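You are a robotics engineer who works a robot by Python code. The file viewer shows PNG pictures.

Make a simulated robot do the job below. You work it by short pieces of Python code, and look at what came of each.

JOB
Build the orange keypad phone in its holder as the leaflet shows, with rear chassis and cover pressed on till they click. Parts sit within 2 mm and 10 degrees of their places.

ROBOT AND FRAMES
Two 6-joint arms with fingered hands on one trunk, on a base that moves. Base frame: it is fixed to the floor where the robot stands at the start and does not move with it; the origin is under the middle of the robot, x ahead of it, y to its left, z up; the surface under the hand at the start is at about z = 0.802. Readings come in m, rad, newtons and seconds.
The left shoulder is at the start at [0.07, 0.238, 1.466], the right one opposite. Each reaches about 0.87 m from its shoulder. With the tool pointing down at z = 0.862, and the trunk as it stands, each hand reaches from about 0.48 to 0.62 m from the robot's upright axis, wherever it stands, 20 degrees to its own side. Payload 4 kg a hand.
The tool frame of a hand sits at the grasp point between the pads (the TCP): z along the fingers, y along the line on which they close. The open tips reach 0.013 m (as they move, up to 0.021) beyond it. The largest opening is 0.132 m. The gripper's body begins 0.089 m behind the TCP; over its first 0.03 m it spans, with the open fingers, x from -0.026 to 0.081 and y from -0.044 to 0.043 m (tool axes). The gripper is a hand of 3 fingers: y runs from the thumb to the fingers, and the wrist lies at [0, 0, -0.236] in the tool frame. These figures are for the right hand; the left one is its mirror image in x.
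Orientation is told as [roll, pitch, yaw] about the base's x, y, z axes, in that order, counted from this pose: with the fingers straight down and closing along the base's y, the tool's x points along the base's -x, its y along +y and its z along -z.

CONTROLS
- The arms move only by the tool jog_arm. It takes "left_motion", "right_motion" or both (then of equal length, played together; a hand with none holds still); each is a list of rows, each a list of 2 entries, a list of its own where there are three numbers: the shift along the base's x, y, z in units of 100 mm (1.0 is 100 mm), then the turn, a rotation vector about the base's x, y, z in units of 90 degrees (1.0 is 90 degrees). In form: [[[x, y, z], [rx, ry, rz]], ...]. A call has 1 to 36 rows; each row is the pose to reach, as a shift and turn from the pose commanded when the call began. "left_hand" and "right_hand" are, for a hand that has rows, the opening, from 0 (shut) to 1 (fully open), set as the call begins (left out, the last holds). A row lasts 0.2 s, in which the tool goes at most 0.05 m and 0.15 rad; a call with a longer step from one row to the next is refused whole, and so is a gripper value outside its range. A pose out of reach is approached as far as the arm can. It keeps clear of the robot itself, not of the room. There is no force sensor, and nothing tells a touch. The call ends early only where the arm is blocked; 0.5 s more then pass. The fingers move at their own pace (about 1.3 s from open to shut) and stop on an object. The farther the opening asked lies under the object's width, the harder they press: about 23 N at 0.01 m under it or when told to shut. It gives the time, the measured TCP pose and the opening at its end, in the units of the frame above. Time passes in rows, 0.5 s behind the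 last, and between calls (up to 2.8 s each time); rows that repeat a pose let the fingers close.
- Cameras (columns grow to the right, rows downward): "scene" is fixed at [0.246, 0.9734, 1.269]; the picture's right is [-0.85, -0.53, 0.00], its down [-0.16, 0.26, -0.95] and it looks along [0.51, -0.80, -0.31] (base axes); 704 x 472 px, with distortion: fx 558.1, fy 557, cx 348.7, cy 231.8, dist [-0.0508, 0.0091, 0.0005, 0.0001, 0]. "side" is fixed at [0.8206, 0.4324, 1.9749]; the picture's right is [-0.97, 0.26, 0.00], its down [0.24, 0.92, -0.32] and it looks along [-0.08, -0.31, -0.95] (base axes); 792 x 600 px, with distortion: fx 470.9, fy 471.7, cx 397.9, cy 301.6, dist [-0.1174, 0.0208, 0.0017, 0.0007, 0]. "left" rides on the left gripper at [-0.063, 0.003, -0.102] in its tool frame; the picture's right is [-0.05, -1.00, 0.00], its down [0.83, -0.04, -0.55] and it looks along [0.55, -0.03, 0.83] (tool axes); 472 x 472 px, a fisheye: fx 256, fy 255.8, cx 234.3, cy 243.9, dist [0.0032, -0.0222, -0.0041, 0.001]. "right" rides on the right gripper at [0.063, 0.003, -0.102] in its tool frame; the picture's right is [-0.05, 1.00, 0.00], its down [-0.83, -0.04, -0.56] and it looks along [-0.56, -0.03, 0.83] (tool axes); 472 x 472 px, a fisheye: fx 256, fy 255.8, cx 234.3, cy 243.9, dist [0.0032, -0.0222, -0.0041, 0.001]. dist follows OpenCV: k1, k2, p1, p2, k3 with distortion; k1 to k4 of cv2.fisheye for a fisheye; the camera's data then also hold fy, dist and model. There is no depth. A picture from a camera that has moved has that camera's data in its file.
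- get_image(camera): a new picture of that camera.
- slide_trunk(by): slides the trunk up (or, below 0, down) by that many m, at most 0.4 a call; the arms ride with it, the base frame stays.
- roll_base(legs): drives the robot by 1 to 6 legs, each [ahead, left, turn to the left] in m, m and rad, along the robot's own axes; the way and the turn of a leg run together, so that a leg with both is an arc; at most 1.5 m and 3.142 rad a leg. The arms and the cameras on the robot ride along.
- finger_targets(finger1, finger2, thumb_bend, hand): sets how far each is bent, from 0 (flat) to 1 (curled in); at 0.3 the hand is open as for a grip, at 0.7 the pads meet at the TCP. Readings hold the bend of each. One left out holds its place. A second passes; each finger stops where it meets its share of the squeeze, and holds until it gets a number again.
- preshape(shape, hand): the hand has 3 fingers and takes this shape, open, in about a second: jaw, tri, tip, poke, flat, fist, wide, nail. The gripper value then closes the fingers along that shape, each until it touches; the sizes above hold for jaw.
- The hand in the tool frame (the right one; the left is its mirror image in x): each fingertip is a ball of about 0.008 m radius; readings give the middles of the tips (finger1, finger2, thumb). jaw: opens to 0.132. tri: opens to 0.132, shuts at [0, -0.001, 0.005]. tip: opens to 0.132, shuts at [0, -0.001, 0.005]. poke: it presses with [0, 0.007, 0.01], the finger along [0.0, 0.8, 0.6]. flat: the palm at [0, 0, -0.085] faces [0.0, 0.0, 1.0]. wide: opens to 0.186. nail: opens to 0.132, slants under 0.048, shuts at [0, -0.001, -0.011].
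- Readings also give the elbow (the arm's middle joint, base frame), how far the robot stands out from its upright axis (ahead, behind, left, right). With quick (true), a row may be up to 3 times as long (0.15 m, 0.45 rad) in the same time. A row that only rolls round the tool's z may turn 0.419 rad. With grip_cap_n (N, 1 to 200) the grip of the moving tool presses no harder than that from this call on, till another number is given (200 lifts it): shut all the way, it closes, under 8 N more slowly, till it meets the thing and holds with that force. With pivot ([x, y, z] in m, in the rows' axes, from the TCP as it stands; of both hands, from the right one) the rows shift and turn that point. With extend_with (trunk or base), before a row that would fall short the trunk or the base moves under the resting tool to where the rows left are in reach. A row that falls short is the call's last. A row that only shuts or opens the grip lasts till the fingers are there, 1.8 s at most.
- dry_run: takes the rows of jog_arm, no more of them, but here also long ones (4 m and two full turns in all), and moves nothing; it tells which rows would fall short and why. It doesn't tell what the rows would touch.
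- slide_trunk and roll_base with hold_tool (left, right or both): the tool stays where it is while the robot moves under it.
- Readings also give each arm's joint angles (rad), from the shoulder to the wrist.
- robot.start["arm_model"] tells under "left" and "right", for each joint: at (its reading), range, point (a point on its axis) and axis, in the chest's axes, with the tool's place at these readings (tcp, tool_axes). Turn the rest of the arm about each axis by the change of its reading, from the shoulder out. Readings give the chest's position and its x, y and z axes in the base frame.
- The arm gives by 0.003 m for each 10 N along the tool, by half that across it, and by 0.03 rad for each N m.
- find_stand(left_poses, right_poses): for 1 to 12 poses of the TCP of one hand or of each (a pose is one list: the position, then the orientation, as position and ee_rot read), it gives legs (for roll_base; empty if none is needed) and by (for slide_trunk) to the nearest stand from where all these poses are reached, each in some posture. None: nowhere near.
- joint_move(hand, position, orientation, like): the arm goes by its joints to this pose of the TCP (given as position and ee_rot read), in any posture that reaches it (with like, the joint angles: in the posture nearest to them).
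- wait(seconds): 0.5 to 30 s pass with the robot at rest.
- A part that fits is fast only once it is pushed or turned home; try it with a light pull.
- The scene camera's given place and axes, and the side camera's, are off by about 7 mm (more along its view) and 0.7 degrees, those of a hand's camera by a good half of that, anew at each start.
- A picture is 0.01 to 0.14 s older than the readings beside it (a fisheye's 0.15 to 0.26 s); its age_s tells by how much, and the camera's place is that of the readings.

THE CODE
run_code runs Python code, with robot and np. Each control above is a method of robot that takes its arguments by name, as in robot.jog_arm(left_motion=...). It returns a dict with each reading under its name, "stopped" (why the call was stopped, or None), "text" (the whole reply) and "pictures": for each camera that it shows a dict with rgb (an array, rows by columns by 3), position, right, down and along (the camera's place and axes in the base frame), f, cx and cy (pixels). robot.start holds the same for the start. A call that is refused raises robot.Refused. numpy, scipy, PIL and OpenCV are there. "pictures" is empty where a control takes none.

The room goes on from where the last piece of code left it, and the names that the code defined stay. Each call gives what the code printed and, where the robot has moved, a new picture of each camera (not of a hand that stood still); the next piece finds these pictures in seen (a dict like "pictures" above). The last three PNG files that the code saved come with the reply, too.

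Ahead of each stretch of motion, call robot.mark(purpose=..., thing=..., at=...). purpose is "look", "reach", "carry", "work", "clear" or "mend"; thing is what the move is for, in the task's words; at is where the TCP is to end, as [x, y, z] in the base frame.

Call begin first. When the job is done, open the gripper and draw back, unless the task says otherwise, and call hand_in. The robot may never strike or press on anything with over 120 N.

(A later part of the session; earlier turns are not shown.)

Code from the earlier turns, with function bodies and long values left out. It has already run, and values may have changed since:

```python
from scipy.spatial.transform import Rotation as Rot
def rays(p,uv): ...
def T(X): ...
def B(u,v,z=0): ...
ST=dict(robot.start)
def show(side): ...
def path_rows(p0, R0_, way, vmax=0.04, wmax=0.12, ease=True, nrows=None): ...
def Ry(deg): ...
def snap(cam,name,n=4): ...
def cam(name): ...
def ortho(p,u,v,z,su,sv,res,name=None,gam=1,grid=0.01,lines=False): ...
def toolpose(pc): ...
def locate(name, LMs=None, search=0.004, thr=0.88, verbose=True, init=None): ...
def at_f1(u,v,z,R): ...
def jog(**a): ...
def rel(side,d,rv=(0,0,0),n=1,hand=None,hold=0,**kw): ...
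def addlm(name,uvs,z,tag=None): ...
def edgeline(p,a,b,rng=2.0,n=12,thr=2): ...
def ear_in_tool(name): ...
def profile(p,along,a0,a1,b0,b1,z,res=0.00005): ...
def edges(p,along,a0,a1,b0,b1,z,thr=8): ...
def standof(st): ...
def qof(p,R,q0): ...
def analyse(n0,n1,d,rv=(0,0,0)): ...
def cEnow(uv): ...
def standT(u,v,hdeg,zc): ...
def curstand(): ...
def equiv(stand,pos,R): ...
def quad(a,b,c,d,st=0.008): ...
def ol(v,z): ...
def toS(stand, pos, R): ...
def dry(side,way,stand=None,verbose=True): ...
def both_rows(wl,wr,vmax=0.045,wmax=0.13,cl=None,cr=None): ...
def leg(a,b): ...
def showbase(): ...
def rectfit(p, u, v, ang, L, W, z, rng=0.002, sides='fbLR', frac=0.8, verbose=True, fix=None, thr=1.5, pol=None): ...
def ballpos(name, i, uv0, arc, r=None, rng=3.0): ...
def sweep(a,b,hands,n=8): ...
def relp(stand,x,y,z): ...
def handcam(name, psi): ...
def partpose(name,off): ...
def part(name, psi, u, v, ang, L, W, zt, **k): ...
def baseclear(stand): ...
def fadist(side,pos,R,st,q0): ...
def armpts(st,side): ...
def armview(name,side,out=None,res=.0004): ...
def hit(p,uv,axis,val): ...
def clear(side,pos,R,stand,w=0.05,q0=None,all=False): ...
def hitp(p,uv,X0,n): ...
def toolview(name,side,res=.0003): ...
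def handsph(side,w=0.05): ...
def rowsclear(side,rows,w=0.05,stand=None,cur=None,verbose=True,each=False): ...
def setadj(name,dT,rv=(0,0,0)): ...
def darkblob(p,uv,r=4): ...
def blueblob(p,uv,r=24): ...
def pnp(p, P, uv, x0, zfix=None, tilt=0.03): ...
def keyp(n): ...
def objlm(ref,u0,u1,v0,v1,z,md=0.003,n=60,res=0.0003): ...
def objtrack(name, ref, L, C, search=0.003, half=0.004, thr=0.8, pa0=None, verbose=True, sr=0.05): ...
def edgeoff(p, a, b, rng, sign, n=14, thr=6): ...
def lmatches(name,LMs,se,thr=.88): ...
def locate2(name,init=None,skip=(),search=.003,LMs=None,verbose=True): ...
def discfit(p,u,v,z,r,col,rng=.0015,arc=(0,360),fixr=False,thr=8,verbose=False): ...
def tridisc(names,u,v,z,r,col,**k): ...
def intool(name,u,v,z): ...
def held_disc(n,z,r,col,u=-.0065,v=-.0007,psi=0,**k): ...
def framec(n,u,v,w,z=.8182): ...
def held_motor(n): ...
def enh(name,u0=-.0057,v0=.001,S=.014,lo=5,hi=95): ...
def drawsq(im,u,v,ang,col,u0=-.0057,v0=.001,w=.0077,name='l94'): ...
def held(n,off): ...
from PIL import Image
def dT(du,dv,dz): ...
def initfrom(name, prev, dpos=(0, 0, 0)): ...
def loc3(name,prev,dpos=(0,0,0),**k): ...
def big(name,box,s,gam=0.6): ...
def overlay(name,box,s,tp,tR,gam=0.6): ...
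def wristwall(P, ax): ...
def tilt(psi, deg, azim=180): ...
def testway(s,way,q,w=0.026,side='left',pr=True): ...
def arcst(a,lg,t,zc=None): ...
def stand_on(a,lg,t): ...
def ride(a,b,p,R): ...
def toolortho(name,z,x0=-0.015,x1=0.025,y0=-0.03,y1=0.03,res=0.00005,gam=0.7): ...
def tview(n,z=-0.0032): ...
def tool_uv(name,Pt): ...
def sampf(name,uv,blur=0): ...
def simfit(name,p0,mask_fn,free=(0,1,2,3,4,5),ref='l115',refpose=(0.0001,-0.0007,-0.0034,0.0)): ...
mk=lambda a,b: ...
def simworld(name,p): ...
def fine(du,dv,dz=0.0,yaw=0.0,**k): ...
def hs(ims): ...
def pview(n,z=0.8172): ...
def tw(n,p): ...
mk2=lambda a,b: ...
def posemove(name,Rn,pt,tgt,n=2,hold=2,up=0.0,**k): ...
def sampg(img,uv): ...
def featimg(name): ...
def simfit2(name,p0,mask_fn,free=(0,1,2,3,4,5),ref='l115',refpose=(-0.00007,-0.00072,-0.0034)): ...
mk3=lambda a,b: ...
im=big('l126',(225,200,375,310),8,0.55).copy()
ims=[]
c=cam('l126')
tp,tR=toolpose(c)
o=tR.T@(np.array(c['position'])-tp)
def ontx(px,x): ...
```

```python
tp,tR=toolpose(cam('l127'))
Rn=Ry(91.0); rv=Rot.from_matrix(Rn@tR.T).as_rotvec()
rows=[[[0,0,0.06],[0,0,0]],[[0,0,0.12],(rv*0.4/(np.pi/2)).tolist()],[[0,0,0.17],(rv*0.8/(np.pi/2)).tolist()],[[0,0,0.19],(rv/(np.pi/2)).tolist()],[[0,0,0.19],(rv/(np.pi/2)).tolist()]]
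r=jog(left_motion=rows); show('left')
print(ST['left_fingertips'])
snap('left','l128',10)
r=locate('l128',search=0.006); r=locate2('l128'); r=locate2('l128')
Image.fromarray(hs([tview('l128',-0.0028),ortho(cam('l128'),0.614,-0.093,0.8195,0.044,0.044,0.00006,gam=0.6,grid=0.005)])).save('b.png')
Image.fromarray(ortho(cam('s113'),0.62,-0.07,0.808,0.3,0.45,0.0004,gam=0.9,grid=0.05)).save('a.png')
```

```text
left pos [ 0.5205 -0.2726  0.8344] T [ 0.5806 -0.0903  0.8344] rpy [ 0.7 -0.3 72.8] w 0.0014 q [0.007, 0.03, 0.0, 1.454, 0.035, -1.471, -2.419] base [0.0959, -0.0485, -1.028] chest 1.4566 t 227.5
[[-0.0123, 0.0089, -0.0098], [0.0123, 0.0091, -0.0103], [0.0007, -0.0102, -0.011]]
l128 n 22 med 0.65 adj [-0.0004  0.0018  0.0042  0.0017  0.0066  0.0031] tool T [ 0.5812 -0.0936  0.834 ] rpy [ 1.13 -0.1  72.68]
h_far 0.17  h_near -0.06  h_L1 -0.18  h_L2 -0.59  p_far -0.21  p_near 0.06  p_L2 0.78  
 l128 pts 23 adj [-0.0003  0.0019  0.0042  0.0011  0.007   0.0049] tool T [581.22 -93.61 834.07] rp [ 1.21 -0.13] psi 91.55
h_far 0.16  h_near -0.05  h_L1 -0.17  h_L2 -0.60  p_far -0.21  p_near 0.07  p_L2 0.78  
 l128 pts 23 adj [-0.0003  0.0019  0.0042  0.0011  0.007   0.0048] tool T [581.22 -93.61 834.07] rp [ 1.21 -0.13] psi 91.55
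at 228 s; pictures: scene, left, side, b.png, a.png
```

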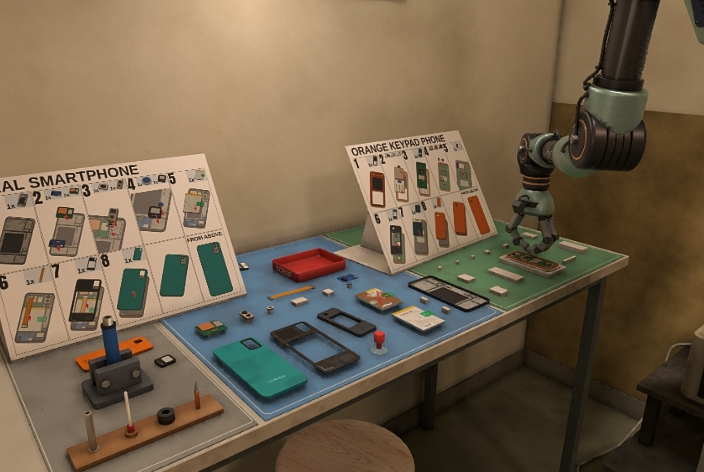

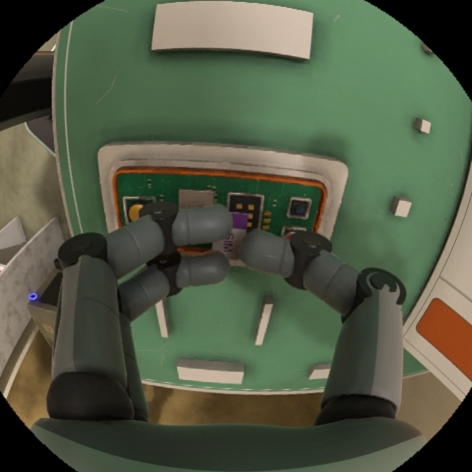

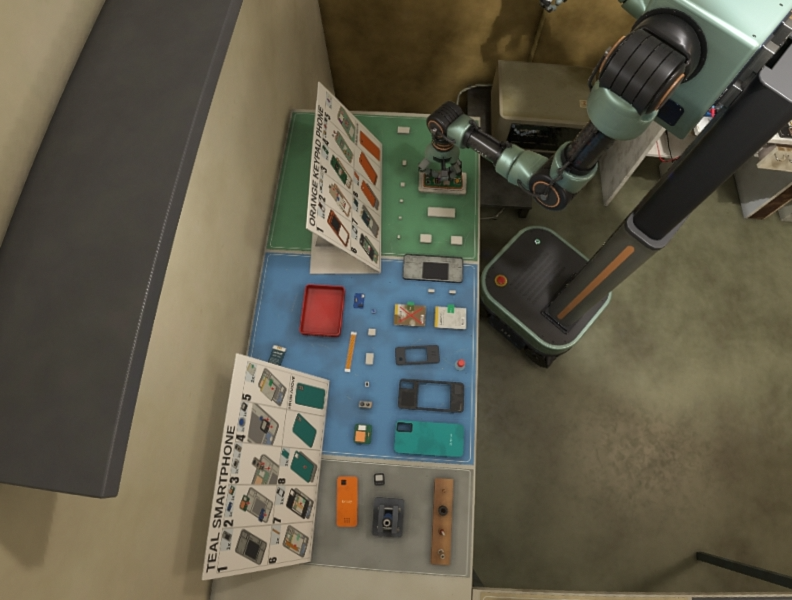

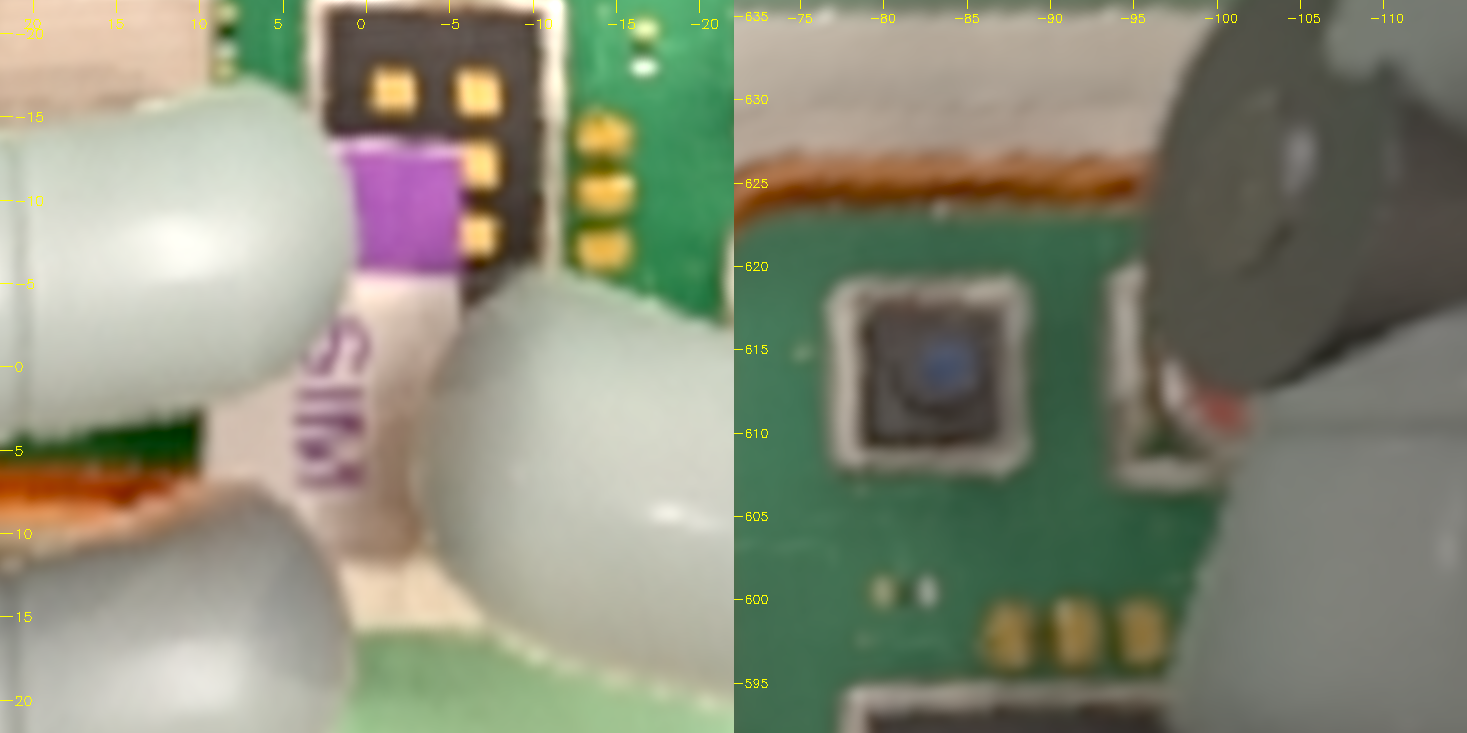

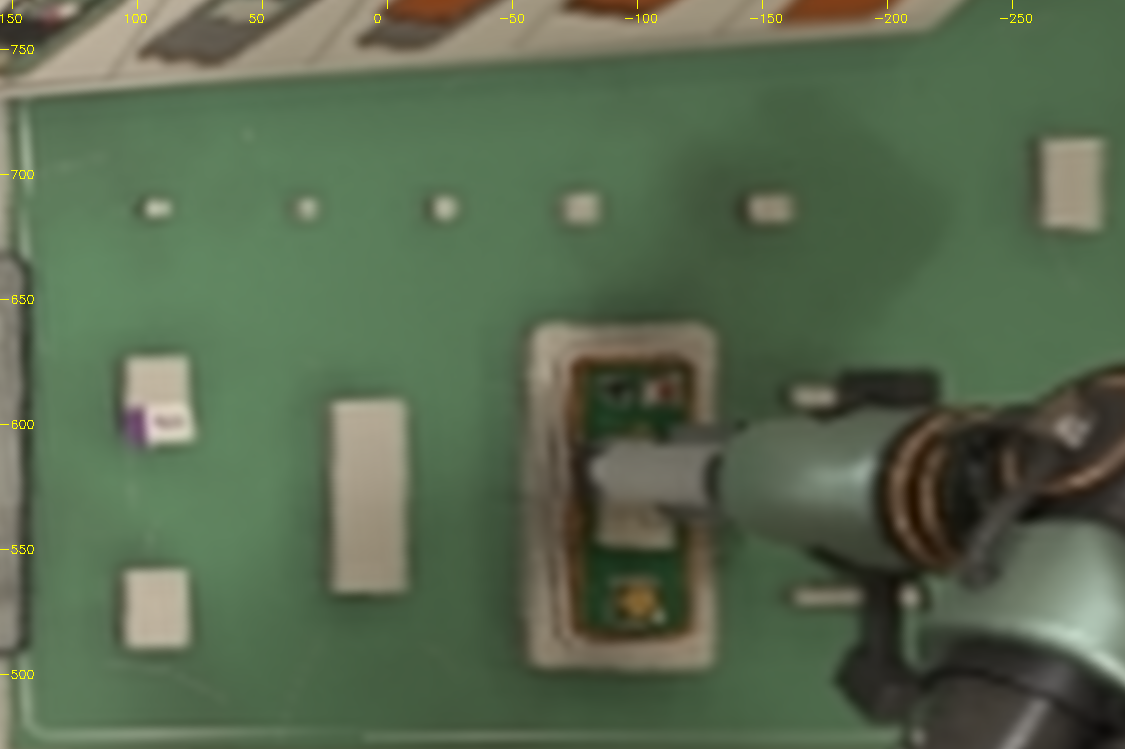

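```python
ims=[]
for n in ('l94','l96','l103','l128','l119'):
    tp,tR=toolpose(cam(n)); print(n,(T(cam(n)['position'])*1000).round(0))
    ims.append(ortho(cam(n),0.686,0.032,0.808,0.02,0.02,0.00007,gam=0.8,grid=0.005))
ims2=[ortho(cam(n),0.686,-0.023,0.808,0.02,0.02,0.00007,gam=0.8,grid=0.005) for n in ('l86','l96','l103','l128','l119')]
Image.fromarray(np.vstack([hs(ims),hs(ims2)])).save('a.png')
```

```text
l94 [753.  16. 926.]
l96 [ 678. -106.  925.]
l103 [ 679. -106.  918.]
l128 [579. -32. 936.]
l119 [584. -31. 918.]
at 228 s; pictures: a.png
```

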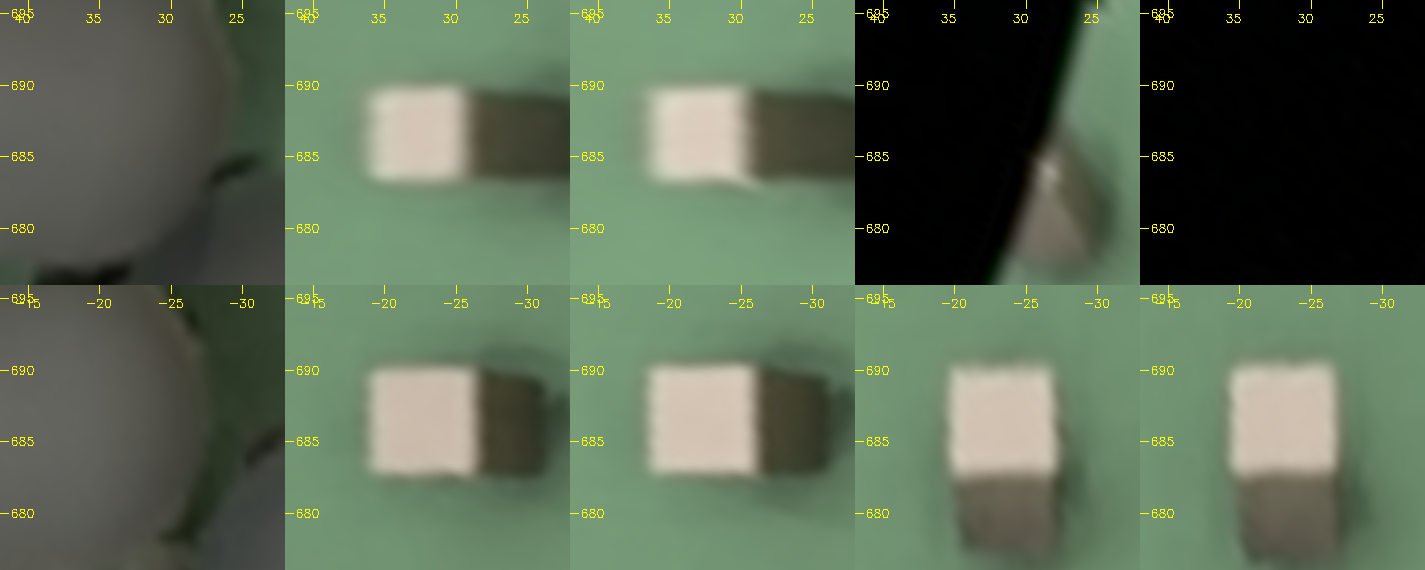

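```python
ims=[ortho(cam(n),0.686,0.092,0.8078,0.024,0.024,0.00008,gam=0.8,grid=0.005) for n in ('l94','l96','l114','l115','l117')]
Image.fromarray(hs(ims)).save('a.png')
Image.fromarray(ortho(cam('l114'),0.68,0.12,0.805,0.14,0.16,0.0002,gam=0.8,grid=0.01)).save('b.png')
```

```text
at 228 s; pictures: a.png, b.png
```

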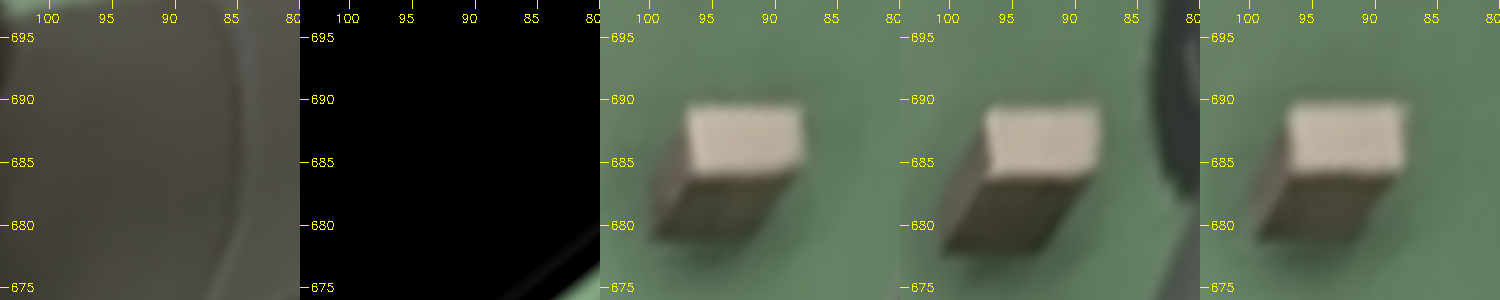

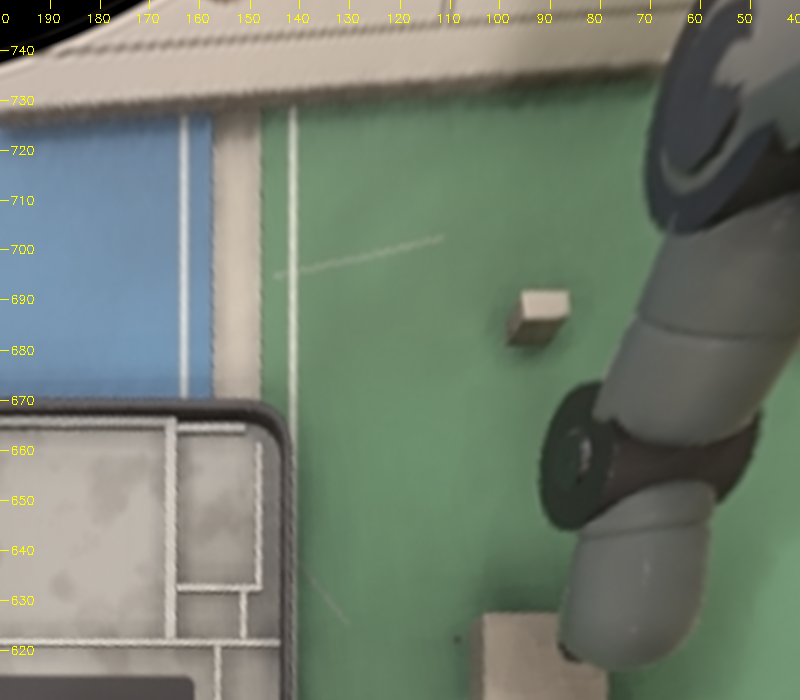

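```python
robot.mark(purpose='mend', thing='SIM card', at=[float(x) for x in B(0.6868,0.1033,0.7985)])
cur=toolpose(cam('l128'))
way=[(B(0.64,0.01,0.838),Ry(137)),(B(0.682,0.10,0.824),Ry(176)),(B(0.68685,0.1133,0.812),Ry(180))]
rows=path_rows(cur[0],cur[1],way,vmax=0.03,wmax=0.13)
o=rowsclear('left',rows,w=0.004,cur=cur)
r=jog(left_motion=rows+[rows[-1]]); show('left')
print(ST['left_fingertips'])
snap('left','l129',8)
r=locate('l129',search=0.008); r=locate('l129')
Image.fromarray(hs([toolortho('l129',-0.003,x0=-0.022,x1=0.022,y0=-0.022,y1=0.034,res=0.00007),ortho(cam('l129'),0.6868,0.100,0.8078,0.044,0.044,0.00007,gam=0.7,grid=0.005)])).save('b.png')
```

```text
left 14 rows; min clear (d,sphere,row) {'orange': (0.031, 1, 13), 'orange_back': (0.027, 1, 13)} ikerr 0.0 q6 min -1.47 q2 0.05 0.54 elbow min 1.23 q7 -2.36 -1.06
left pos [ 0.6881 -0.1116  0.8107] T [0.6874 0.1161 0.8107] rpy [ -0.7   0.  160.8] w 0.0014 q [-0.075, 0.546, 0.0, 1.239, 0.574, -1.218, -1.054] base [0.0959, -0.0485, -1.028] chest 1.4561 t 231.4
[[-0.0123, 0.0089, -0.0098], [0.0123, 0.0091, -0.0103], [0.0007, -0.0102, -0.011]]
l129 n 63 med 0.22 adj [-0.0023 -0.0006  0.0028 -0.0045  0.0021  0.0008] tool T [0.687  0.1149 0.8094] rpy [ -0.55  -0.1  160.9 ]
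l129 n 63 med 0.22 adj [-0.0023 -0.0006  0.0028 -0.0045  0.002   0.0008] tool T [0.687  0.1149 0.8094] rpy [ -0.55  -0.1  160.9 ]
at 231 s; pictures: scene, left, side, b.png
```

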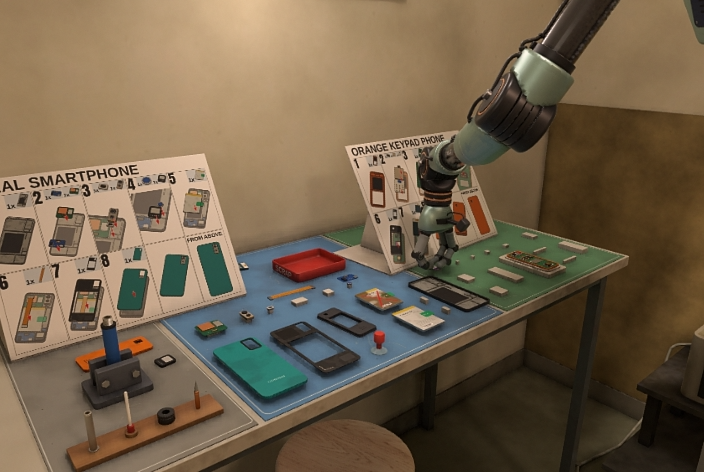

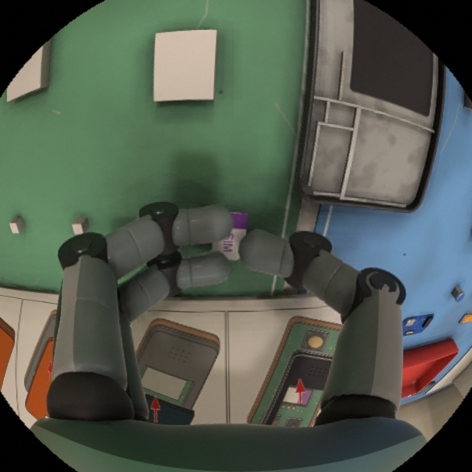

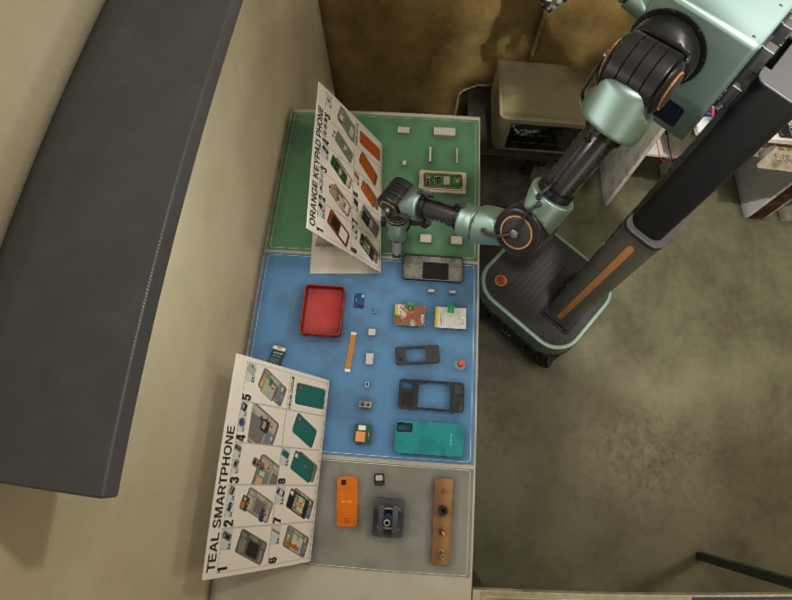

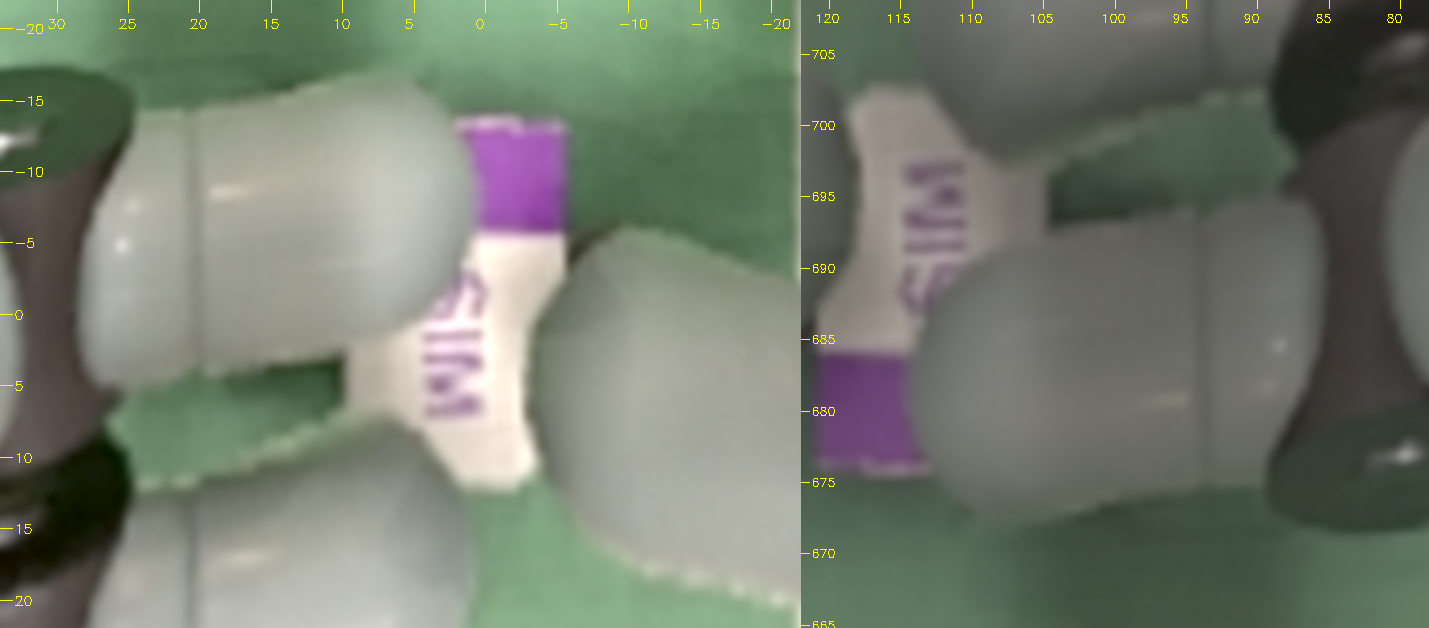

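```python
rel('left',dT(-0.0003,-0.0012,-0.0103),n=3,hand=0.085,hold=2)
print(ST['left_fingertips'])
snap('left','l130',8)
initfrom('l130','l129',dT(-0.0003,-0.0012,-0.0103)); r=locate('l130'); r=locate('l130')
def tv2(n,z=-0.003): return toolortho(n,z,x0=-0.022,x1=0.022,y0=-0.022,y1=0.028,res=0.00007)
Image.fromarray(hs([tv2('l129'),tv2('l130')])).save('b.png')
```

```text
left pos [ 0.6871 -0.1121  0.8014] T [0.6866 0.1153 0.8014] rpy [ -0.7   0.  160.8] w 0.0122 q [-0.054, 0.525, 0.0, 1.196, 0.557, -1.199, -1.072] base [0.0959, -0.0485, -1.028] chest 1.4562 t 232.5
[[-0.0119, 0.0144, -0.0114], [0.0125, 0.0145, -0.0109], [-0.0001, -0.0152, -0.0121]]
l130 n 59 med 0.27 adj [-0.003  -0.0008  0.0019  0.0001  0.002  -0.0003] tool T [0.6864 0.112  0.8007] rpy [ -0.52   0.11 160.86]
l130 n 59 med 0.27 adj [-0.003  -0.0008  0.0019  0.0001  0.0021 -0.0003] tool T [0.6864 0.112  0.8007] rpy [ -0.52   0.11 160.86]
at 233 s; pictures: scene, left, side, b.png
```

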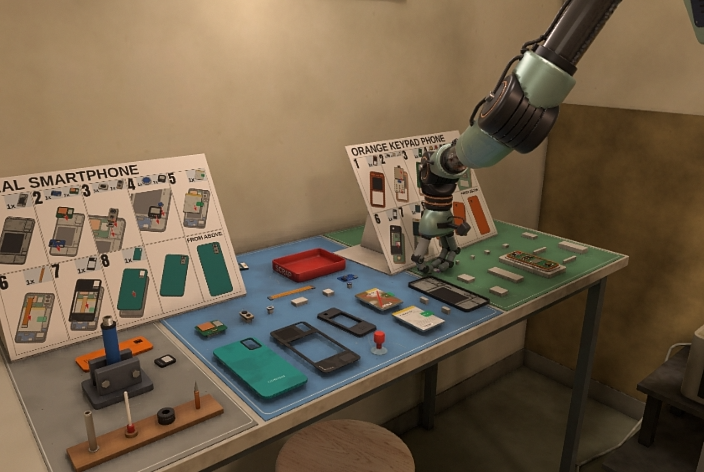

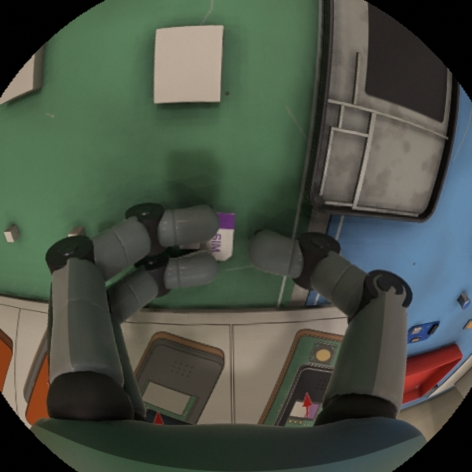

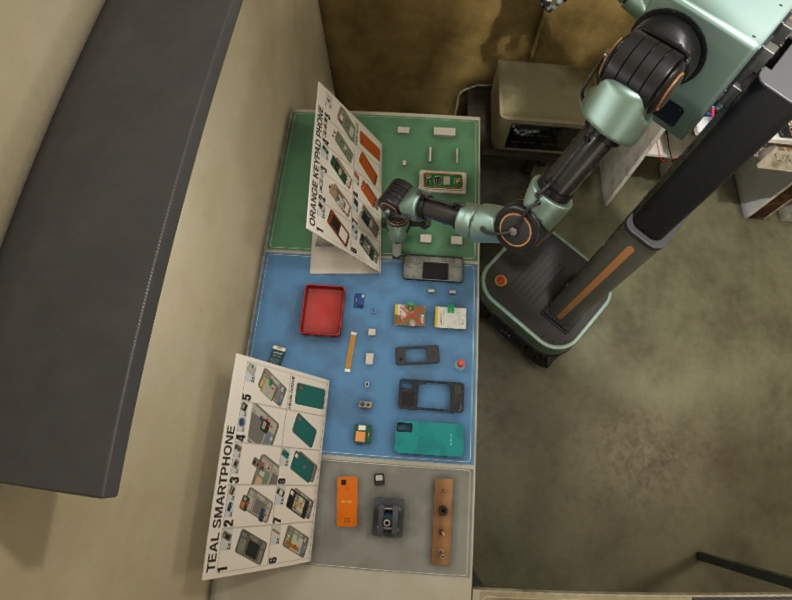

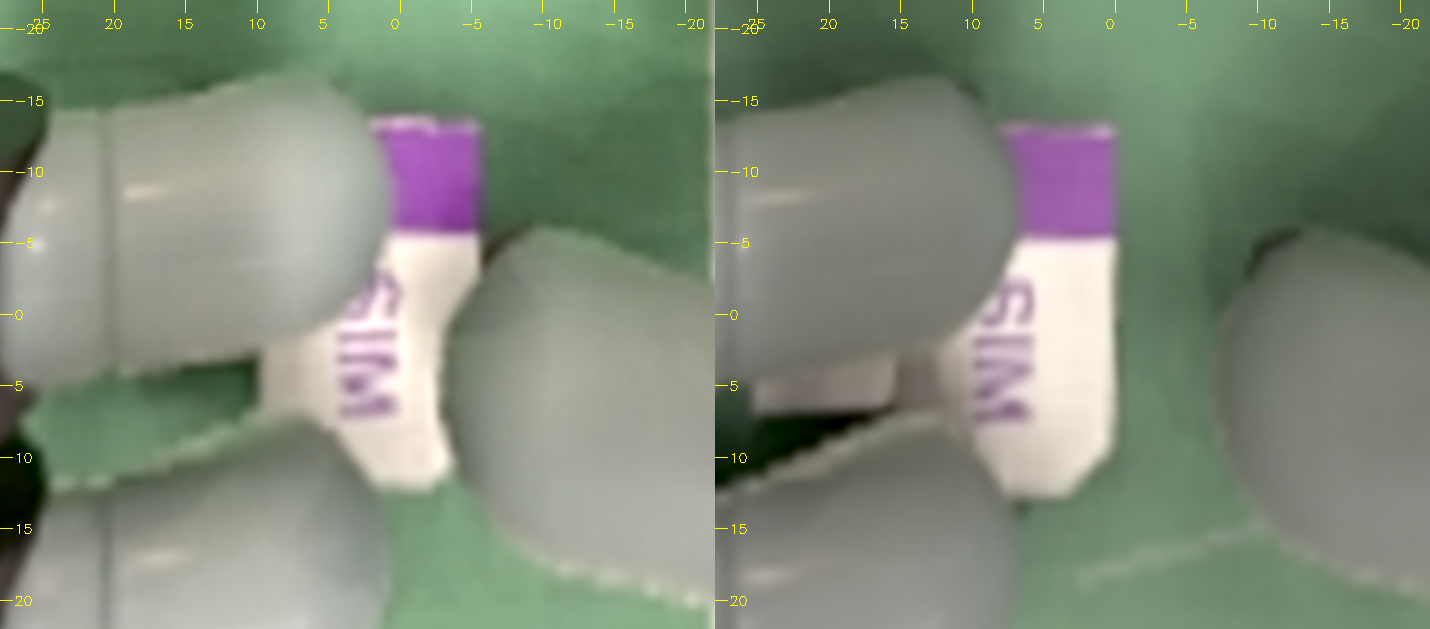

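```python
rows=[]
for dv,dz in ((0,-0.0012),(-0.002,-0.0015),(-0.004,-0.0015),(-0.006,-0.0015),(-0.0078,-0.0015),(-0.0078,-0.0015),(-0.0078,-0.0015)):
    rows.append([(dT(0.0006,dv,dz)/0.1).tolist(),[0,0,0]])
r=jog(left_motion=rows); show('left')
print(ST['left_fingertips'])
snap('left','l131',8)
initfrom('l131','l130',dT(0.0006,-0.0078,-0.0015)); r=locate('l131'); r=locate('l131')
Image.fromarray(hs([tv2('l130'),tv2('l131',-0.002)])).save('b.png')
```

```text
left pos [ 0.6854 -0.1163  0.7996] T [0.6863 0.1108 0.7996] rpy [ -0.7  -0.3 161. ] w 0.0096 q [-0.04, 0.515, 0.0, 1.183, 0.548, -1.206, -1.075] base [0.096, -0.0484, -1.028] chest 1.4556 t 234.4
[[-0.0122, 0.0115, -0.0115], [0.0121, 0.0111, -0.011], [-0.0001, -0.0152, -0.0121]]
l131 n 63 med 0.22 adj [-0.0031  0.001   0.0037 -0.0056  0.0025  0.0018] tool T [0.6862 0.1085 0.7984] rpy [ -0.51  -0.64 160.93]
l131 n 64 med 0.25 adj [-0.0031  0.0007  0.0036 -0.0026  0.0022  0.0016] tool T [0.6862 0.1085 0.7985] rpy [ -0.54  -0.47 160.93]
at 234 s; pictures: scene, left, side, b.png
```

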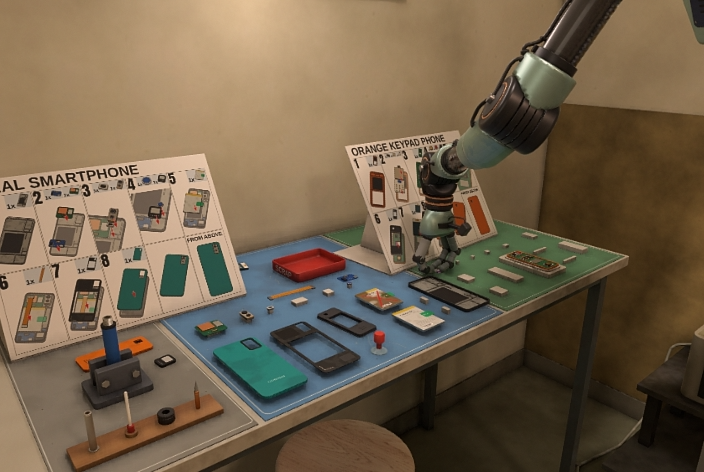

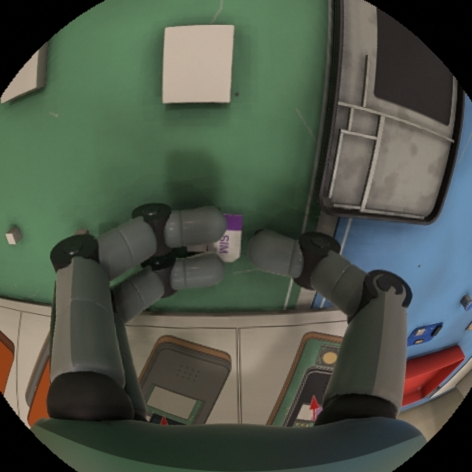

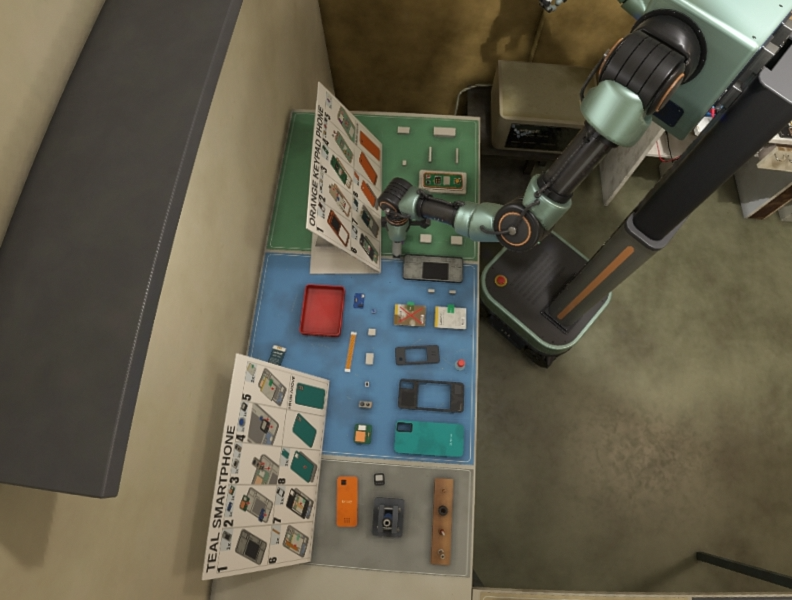

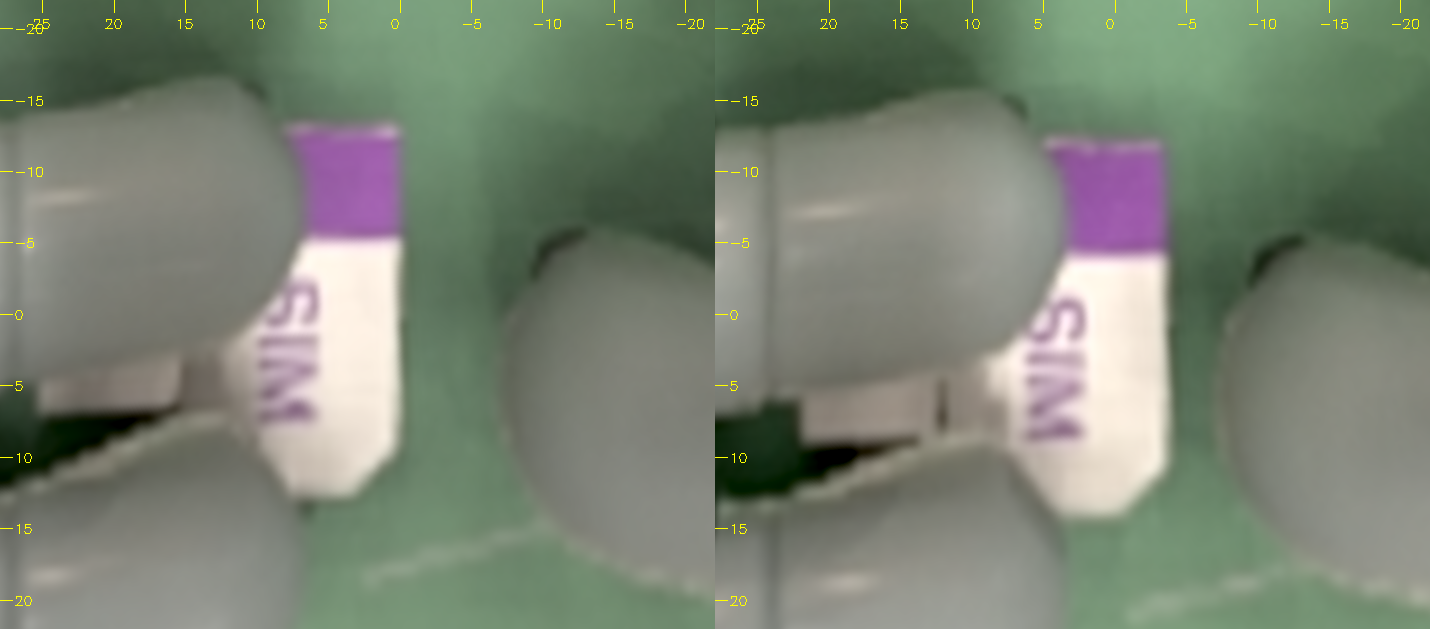

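```python
snap('left','l131b',12); initfrom('l131b','l131')
for n,y in (('l129',0.002),('l130',0.0076),('l131',0.004),('l131b',0.004)):
    p=simfit2(n,[-0.0004,y,-0.0034,0,0,0.0],mk3,free=(0,1,5)); p=simfit2(n,p,mk3,free=(0,1,3,5))
Image.fromarray(hs([big(n,(185,195,265,295),6,0.6) for n in ('l130','l131','l131b')])).save('a.png')
print(ST['text'][:1500])
```

```text
l129 SIM in tool [-0.99  2.17 -3.4 ] rot [0.   0.   2.22] rms 0.0889
l129 SIM in tool [-1.02  2.24 -3.4 ] rot [3.47 0.   0.81] rms 0.0888
l130 SIM in tool [-0.52  7.77 -3.4 ] rot [0.   0.   1.94] rms 0.071
l130 SIM in tool [-0.53  7.77 -3.4 ] rot [0.7  0.   1.69] rms 0.0713
l131 SIM in tool [ 0.11  4.29 -3.4 ] rot [0.   0.   0.51] rms 0.0565
l131 SIM in tool [ 0.09  4.32 -3.4 ] rot [ 2.05  0.   -0.13] rms 0.0564
l131b SIM in tool [ 0.12  4.29 -3.4 ] rot [0.   0.   0.49] rms 0.0562
l131b SIM in tool [ 0.09  4.32 -3.4 ] rot [ 2.12  0.   -0.15] rms 0.0561
time: 234.4
left_position: [0.6854, -0.1163, 0.7996]
left_ee_rot: [-0.013, -0.006, 2.81]
left_width: 0.0096
left_shape: nail
left_bend: [0.73, 0.73, 0.57]
left_fingertips: [[-0.0122, 0.0115, -0.0115], [0.0121, 0.0111, -0.011], [-0.0001, -0.0152, -0.0121]]
left_joint angles: [-0.04, 0.515, 0.0, 1.183, 0.548, -1.206, -1.075]
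left_elbow: [0.4805, 0.0784, 1.1764]
right_position: [0.0747, -0.6353, 1.0307]
right_ee_rot: [0.0, -0.001, -1.229]
right_width: 0.0127
right_shape: nail
right_bend: [0.72, 0.71, 0.56]
right_fingertips: [[0.0122, 0.0142, -0.0109], [-0.0121, 0.0148, -0.0106], [0.0008, -0.0146, -0.0112]]
right_joint angles: [0.288, 0.274, 0.0, 1.693, 0.286, -1.974, -1.333]
right_elbow: [-0.0857, -0.3768, 1.1705]
left joints allow a turn about the tool's z of: [1.92, -4.014]
trunk travel left (down, up): [-0.902, 0.038]
robot x, y, heading: [0.096, -0.0484, -1.028]
stands out: [0.529, 0.267, 0.53, 0.391]
chest position: [0.0988, -0.0523, 1.4556]
chest axes: [[0.5179, -0.8554, -0.0014], [0.8554, 0.5179, -0.0012], [0.0018, -0.0005, 1.0]]
at 234 s; pictures: a.png
```

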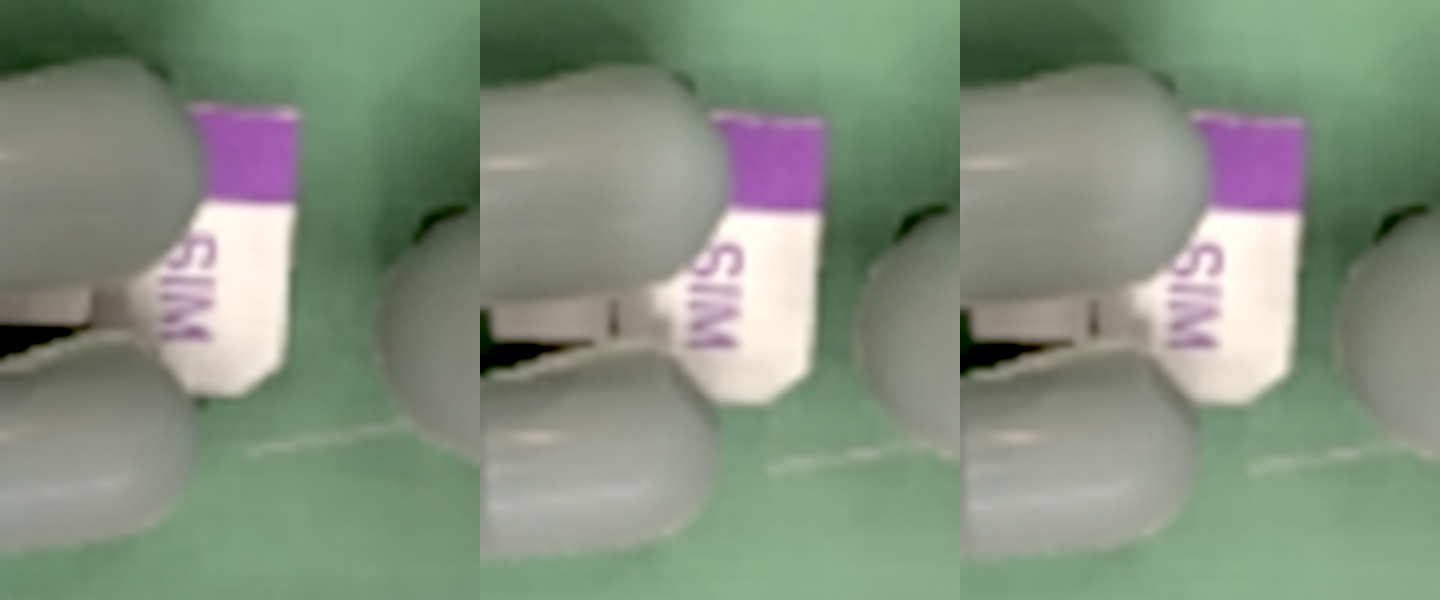

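```python
rel('left',dT(0.0002,-0.003,0.0003),n=3,hand=0.125,hold=4,grip_cap_n=20)
print(ST['left_fingertips'])
snap('left','l132',8)
initfrom('l132','l131',dT(0.0,-0.003,0.0)); r=locate('l132'); r=locate('l132')
Image.fromarray(hs([tv2('l131',-0.002),tv2('l132',-0.002)])).save('b.png')
```

```text
left pos [ 0.6831 -0.1229  0.8003] T [0.6863 0.1038 0.8003] rpy [ -0.5  -0.2 160.8] w 0.017 q [-0.03, 0.504, 0.0, 1.18, 0.539, -1.21, -1.073] base [0.0959, -0.0485, -1.028] chest 1.4568 t 235.9
[[-0.0118, 0.0177, -0.0096], [0.012, 0.0164, -0.0112], [0.0002, -0.0177, -0.0124]]
l132 n 61 med 0.27 adj [-0.0028  0.0006  0.0016 -0.0036  0.0045  0.0026] tool T [0.6867 0.1013 0.7991] rpy [ -0.24  -0.51 160.94]
l132 n 61 med 0.25 adj [-0.0031  0.0006  0.0018 -0.0054  0.0027  0.001 ] tool T [0.6867 0.1013 0.7988] rpy [ -0.38  -0.62 160.92]
at 236 s; pictures: scene, left, side, b.png
```

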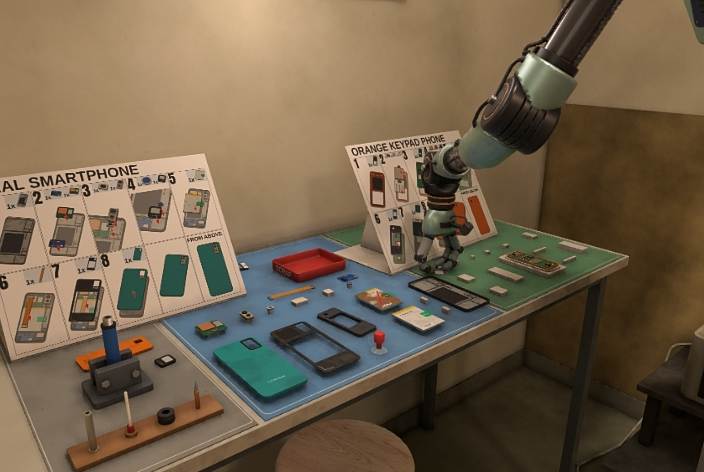

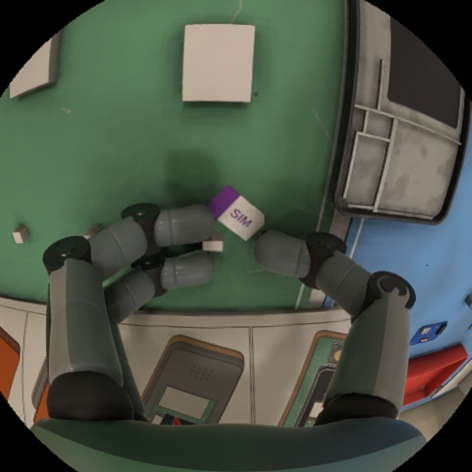

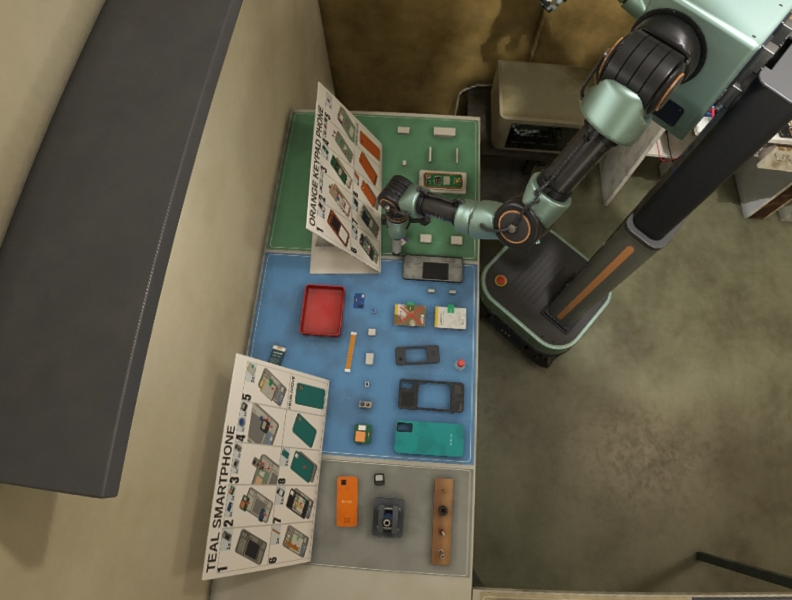

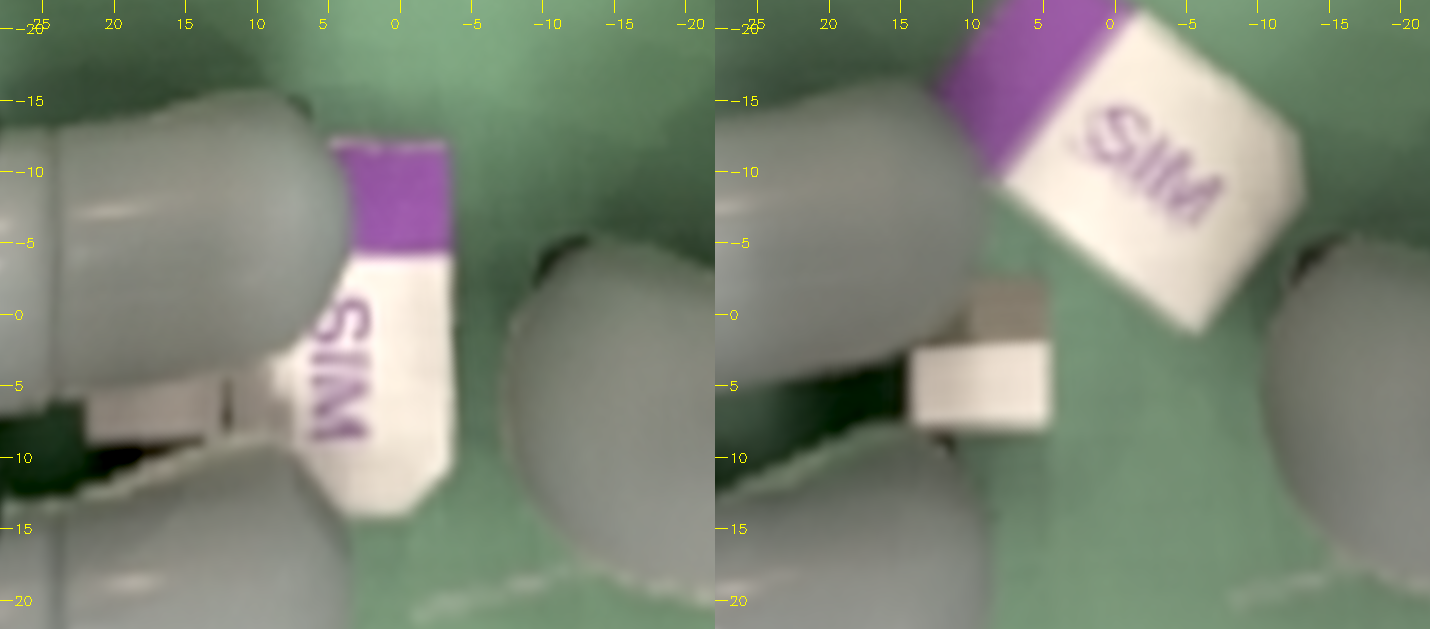

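```python
c=cam('l132')
Image.fromarray(ortho(c,0.678,0.102,0.8009,0.056,0.056,0.00006,gam=0.7,grid=0.005)).save('a.png')
tp,tR=toolpose(c); print(T(tp))
for z in (0.8009,0.802):
    x=rectfit(c,0.6745,0.1012,232,0.025,0.015,z,rng=0.002,frac=0.5)
```

```text
[0.6867 0.1013 0.7988]
rect u 674.43 v 102.02 ang 231.26 L 24.90 W 15.47 {'f': 21, 'b': 25, 'L': 23, 'R': 22}
rect u 673.90 v 101.98 ang 231.26 L 24.63 W 15.30 {'f': 21, 'b': 25, 'L': 23, 'R': 22}
at 236 s; pictures: a.png
```

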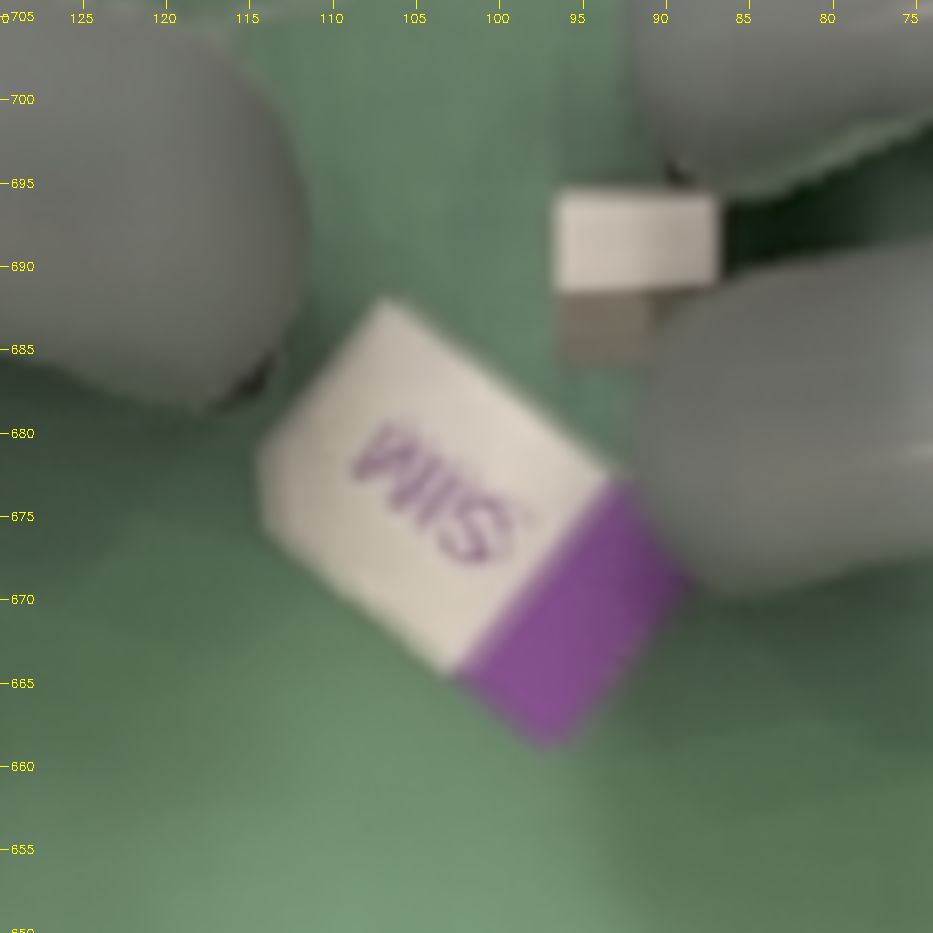

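```python
snap('left','l132b',10); initfrom('l132b','l132'); r=locate('l132b')
c=cam('l132b')
Image.fromarray(ortho(c,0.678,0.102,0.8009,0.056,0.056,0.00006,gam=0.7,grid=0.005)).save('a.png')
for z in (0.8009,0.802):
    x=rectfit(c,0.6745,0.1012,232,0.025,0.015,z,rng=0.002,frac=0.5)
```

```text
l132b n 61 med 0.25 adj [-0.003   0.0006  0.0017 -0.0051  0.0027  0.001 ] tool T [0.6867 0.1013 0.7988] rpy [ -0.38  -0.61 160.93]
rect u 674.41 v 102.28 ang 231.30 L 24.93 W 15.43 {'f': 18, 'b': 25, 'L': 24, 'R': 24}
rect u 673.87 v 102.25 ang 231.29 L 24.64 W 15.26 {'f': 21, 'b': 25, 'L': 24, 'R': 24}
at 236 s; pictures: a.png
```

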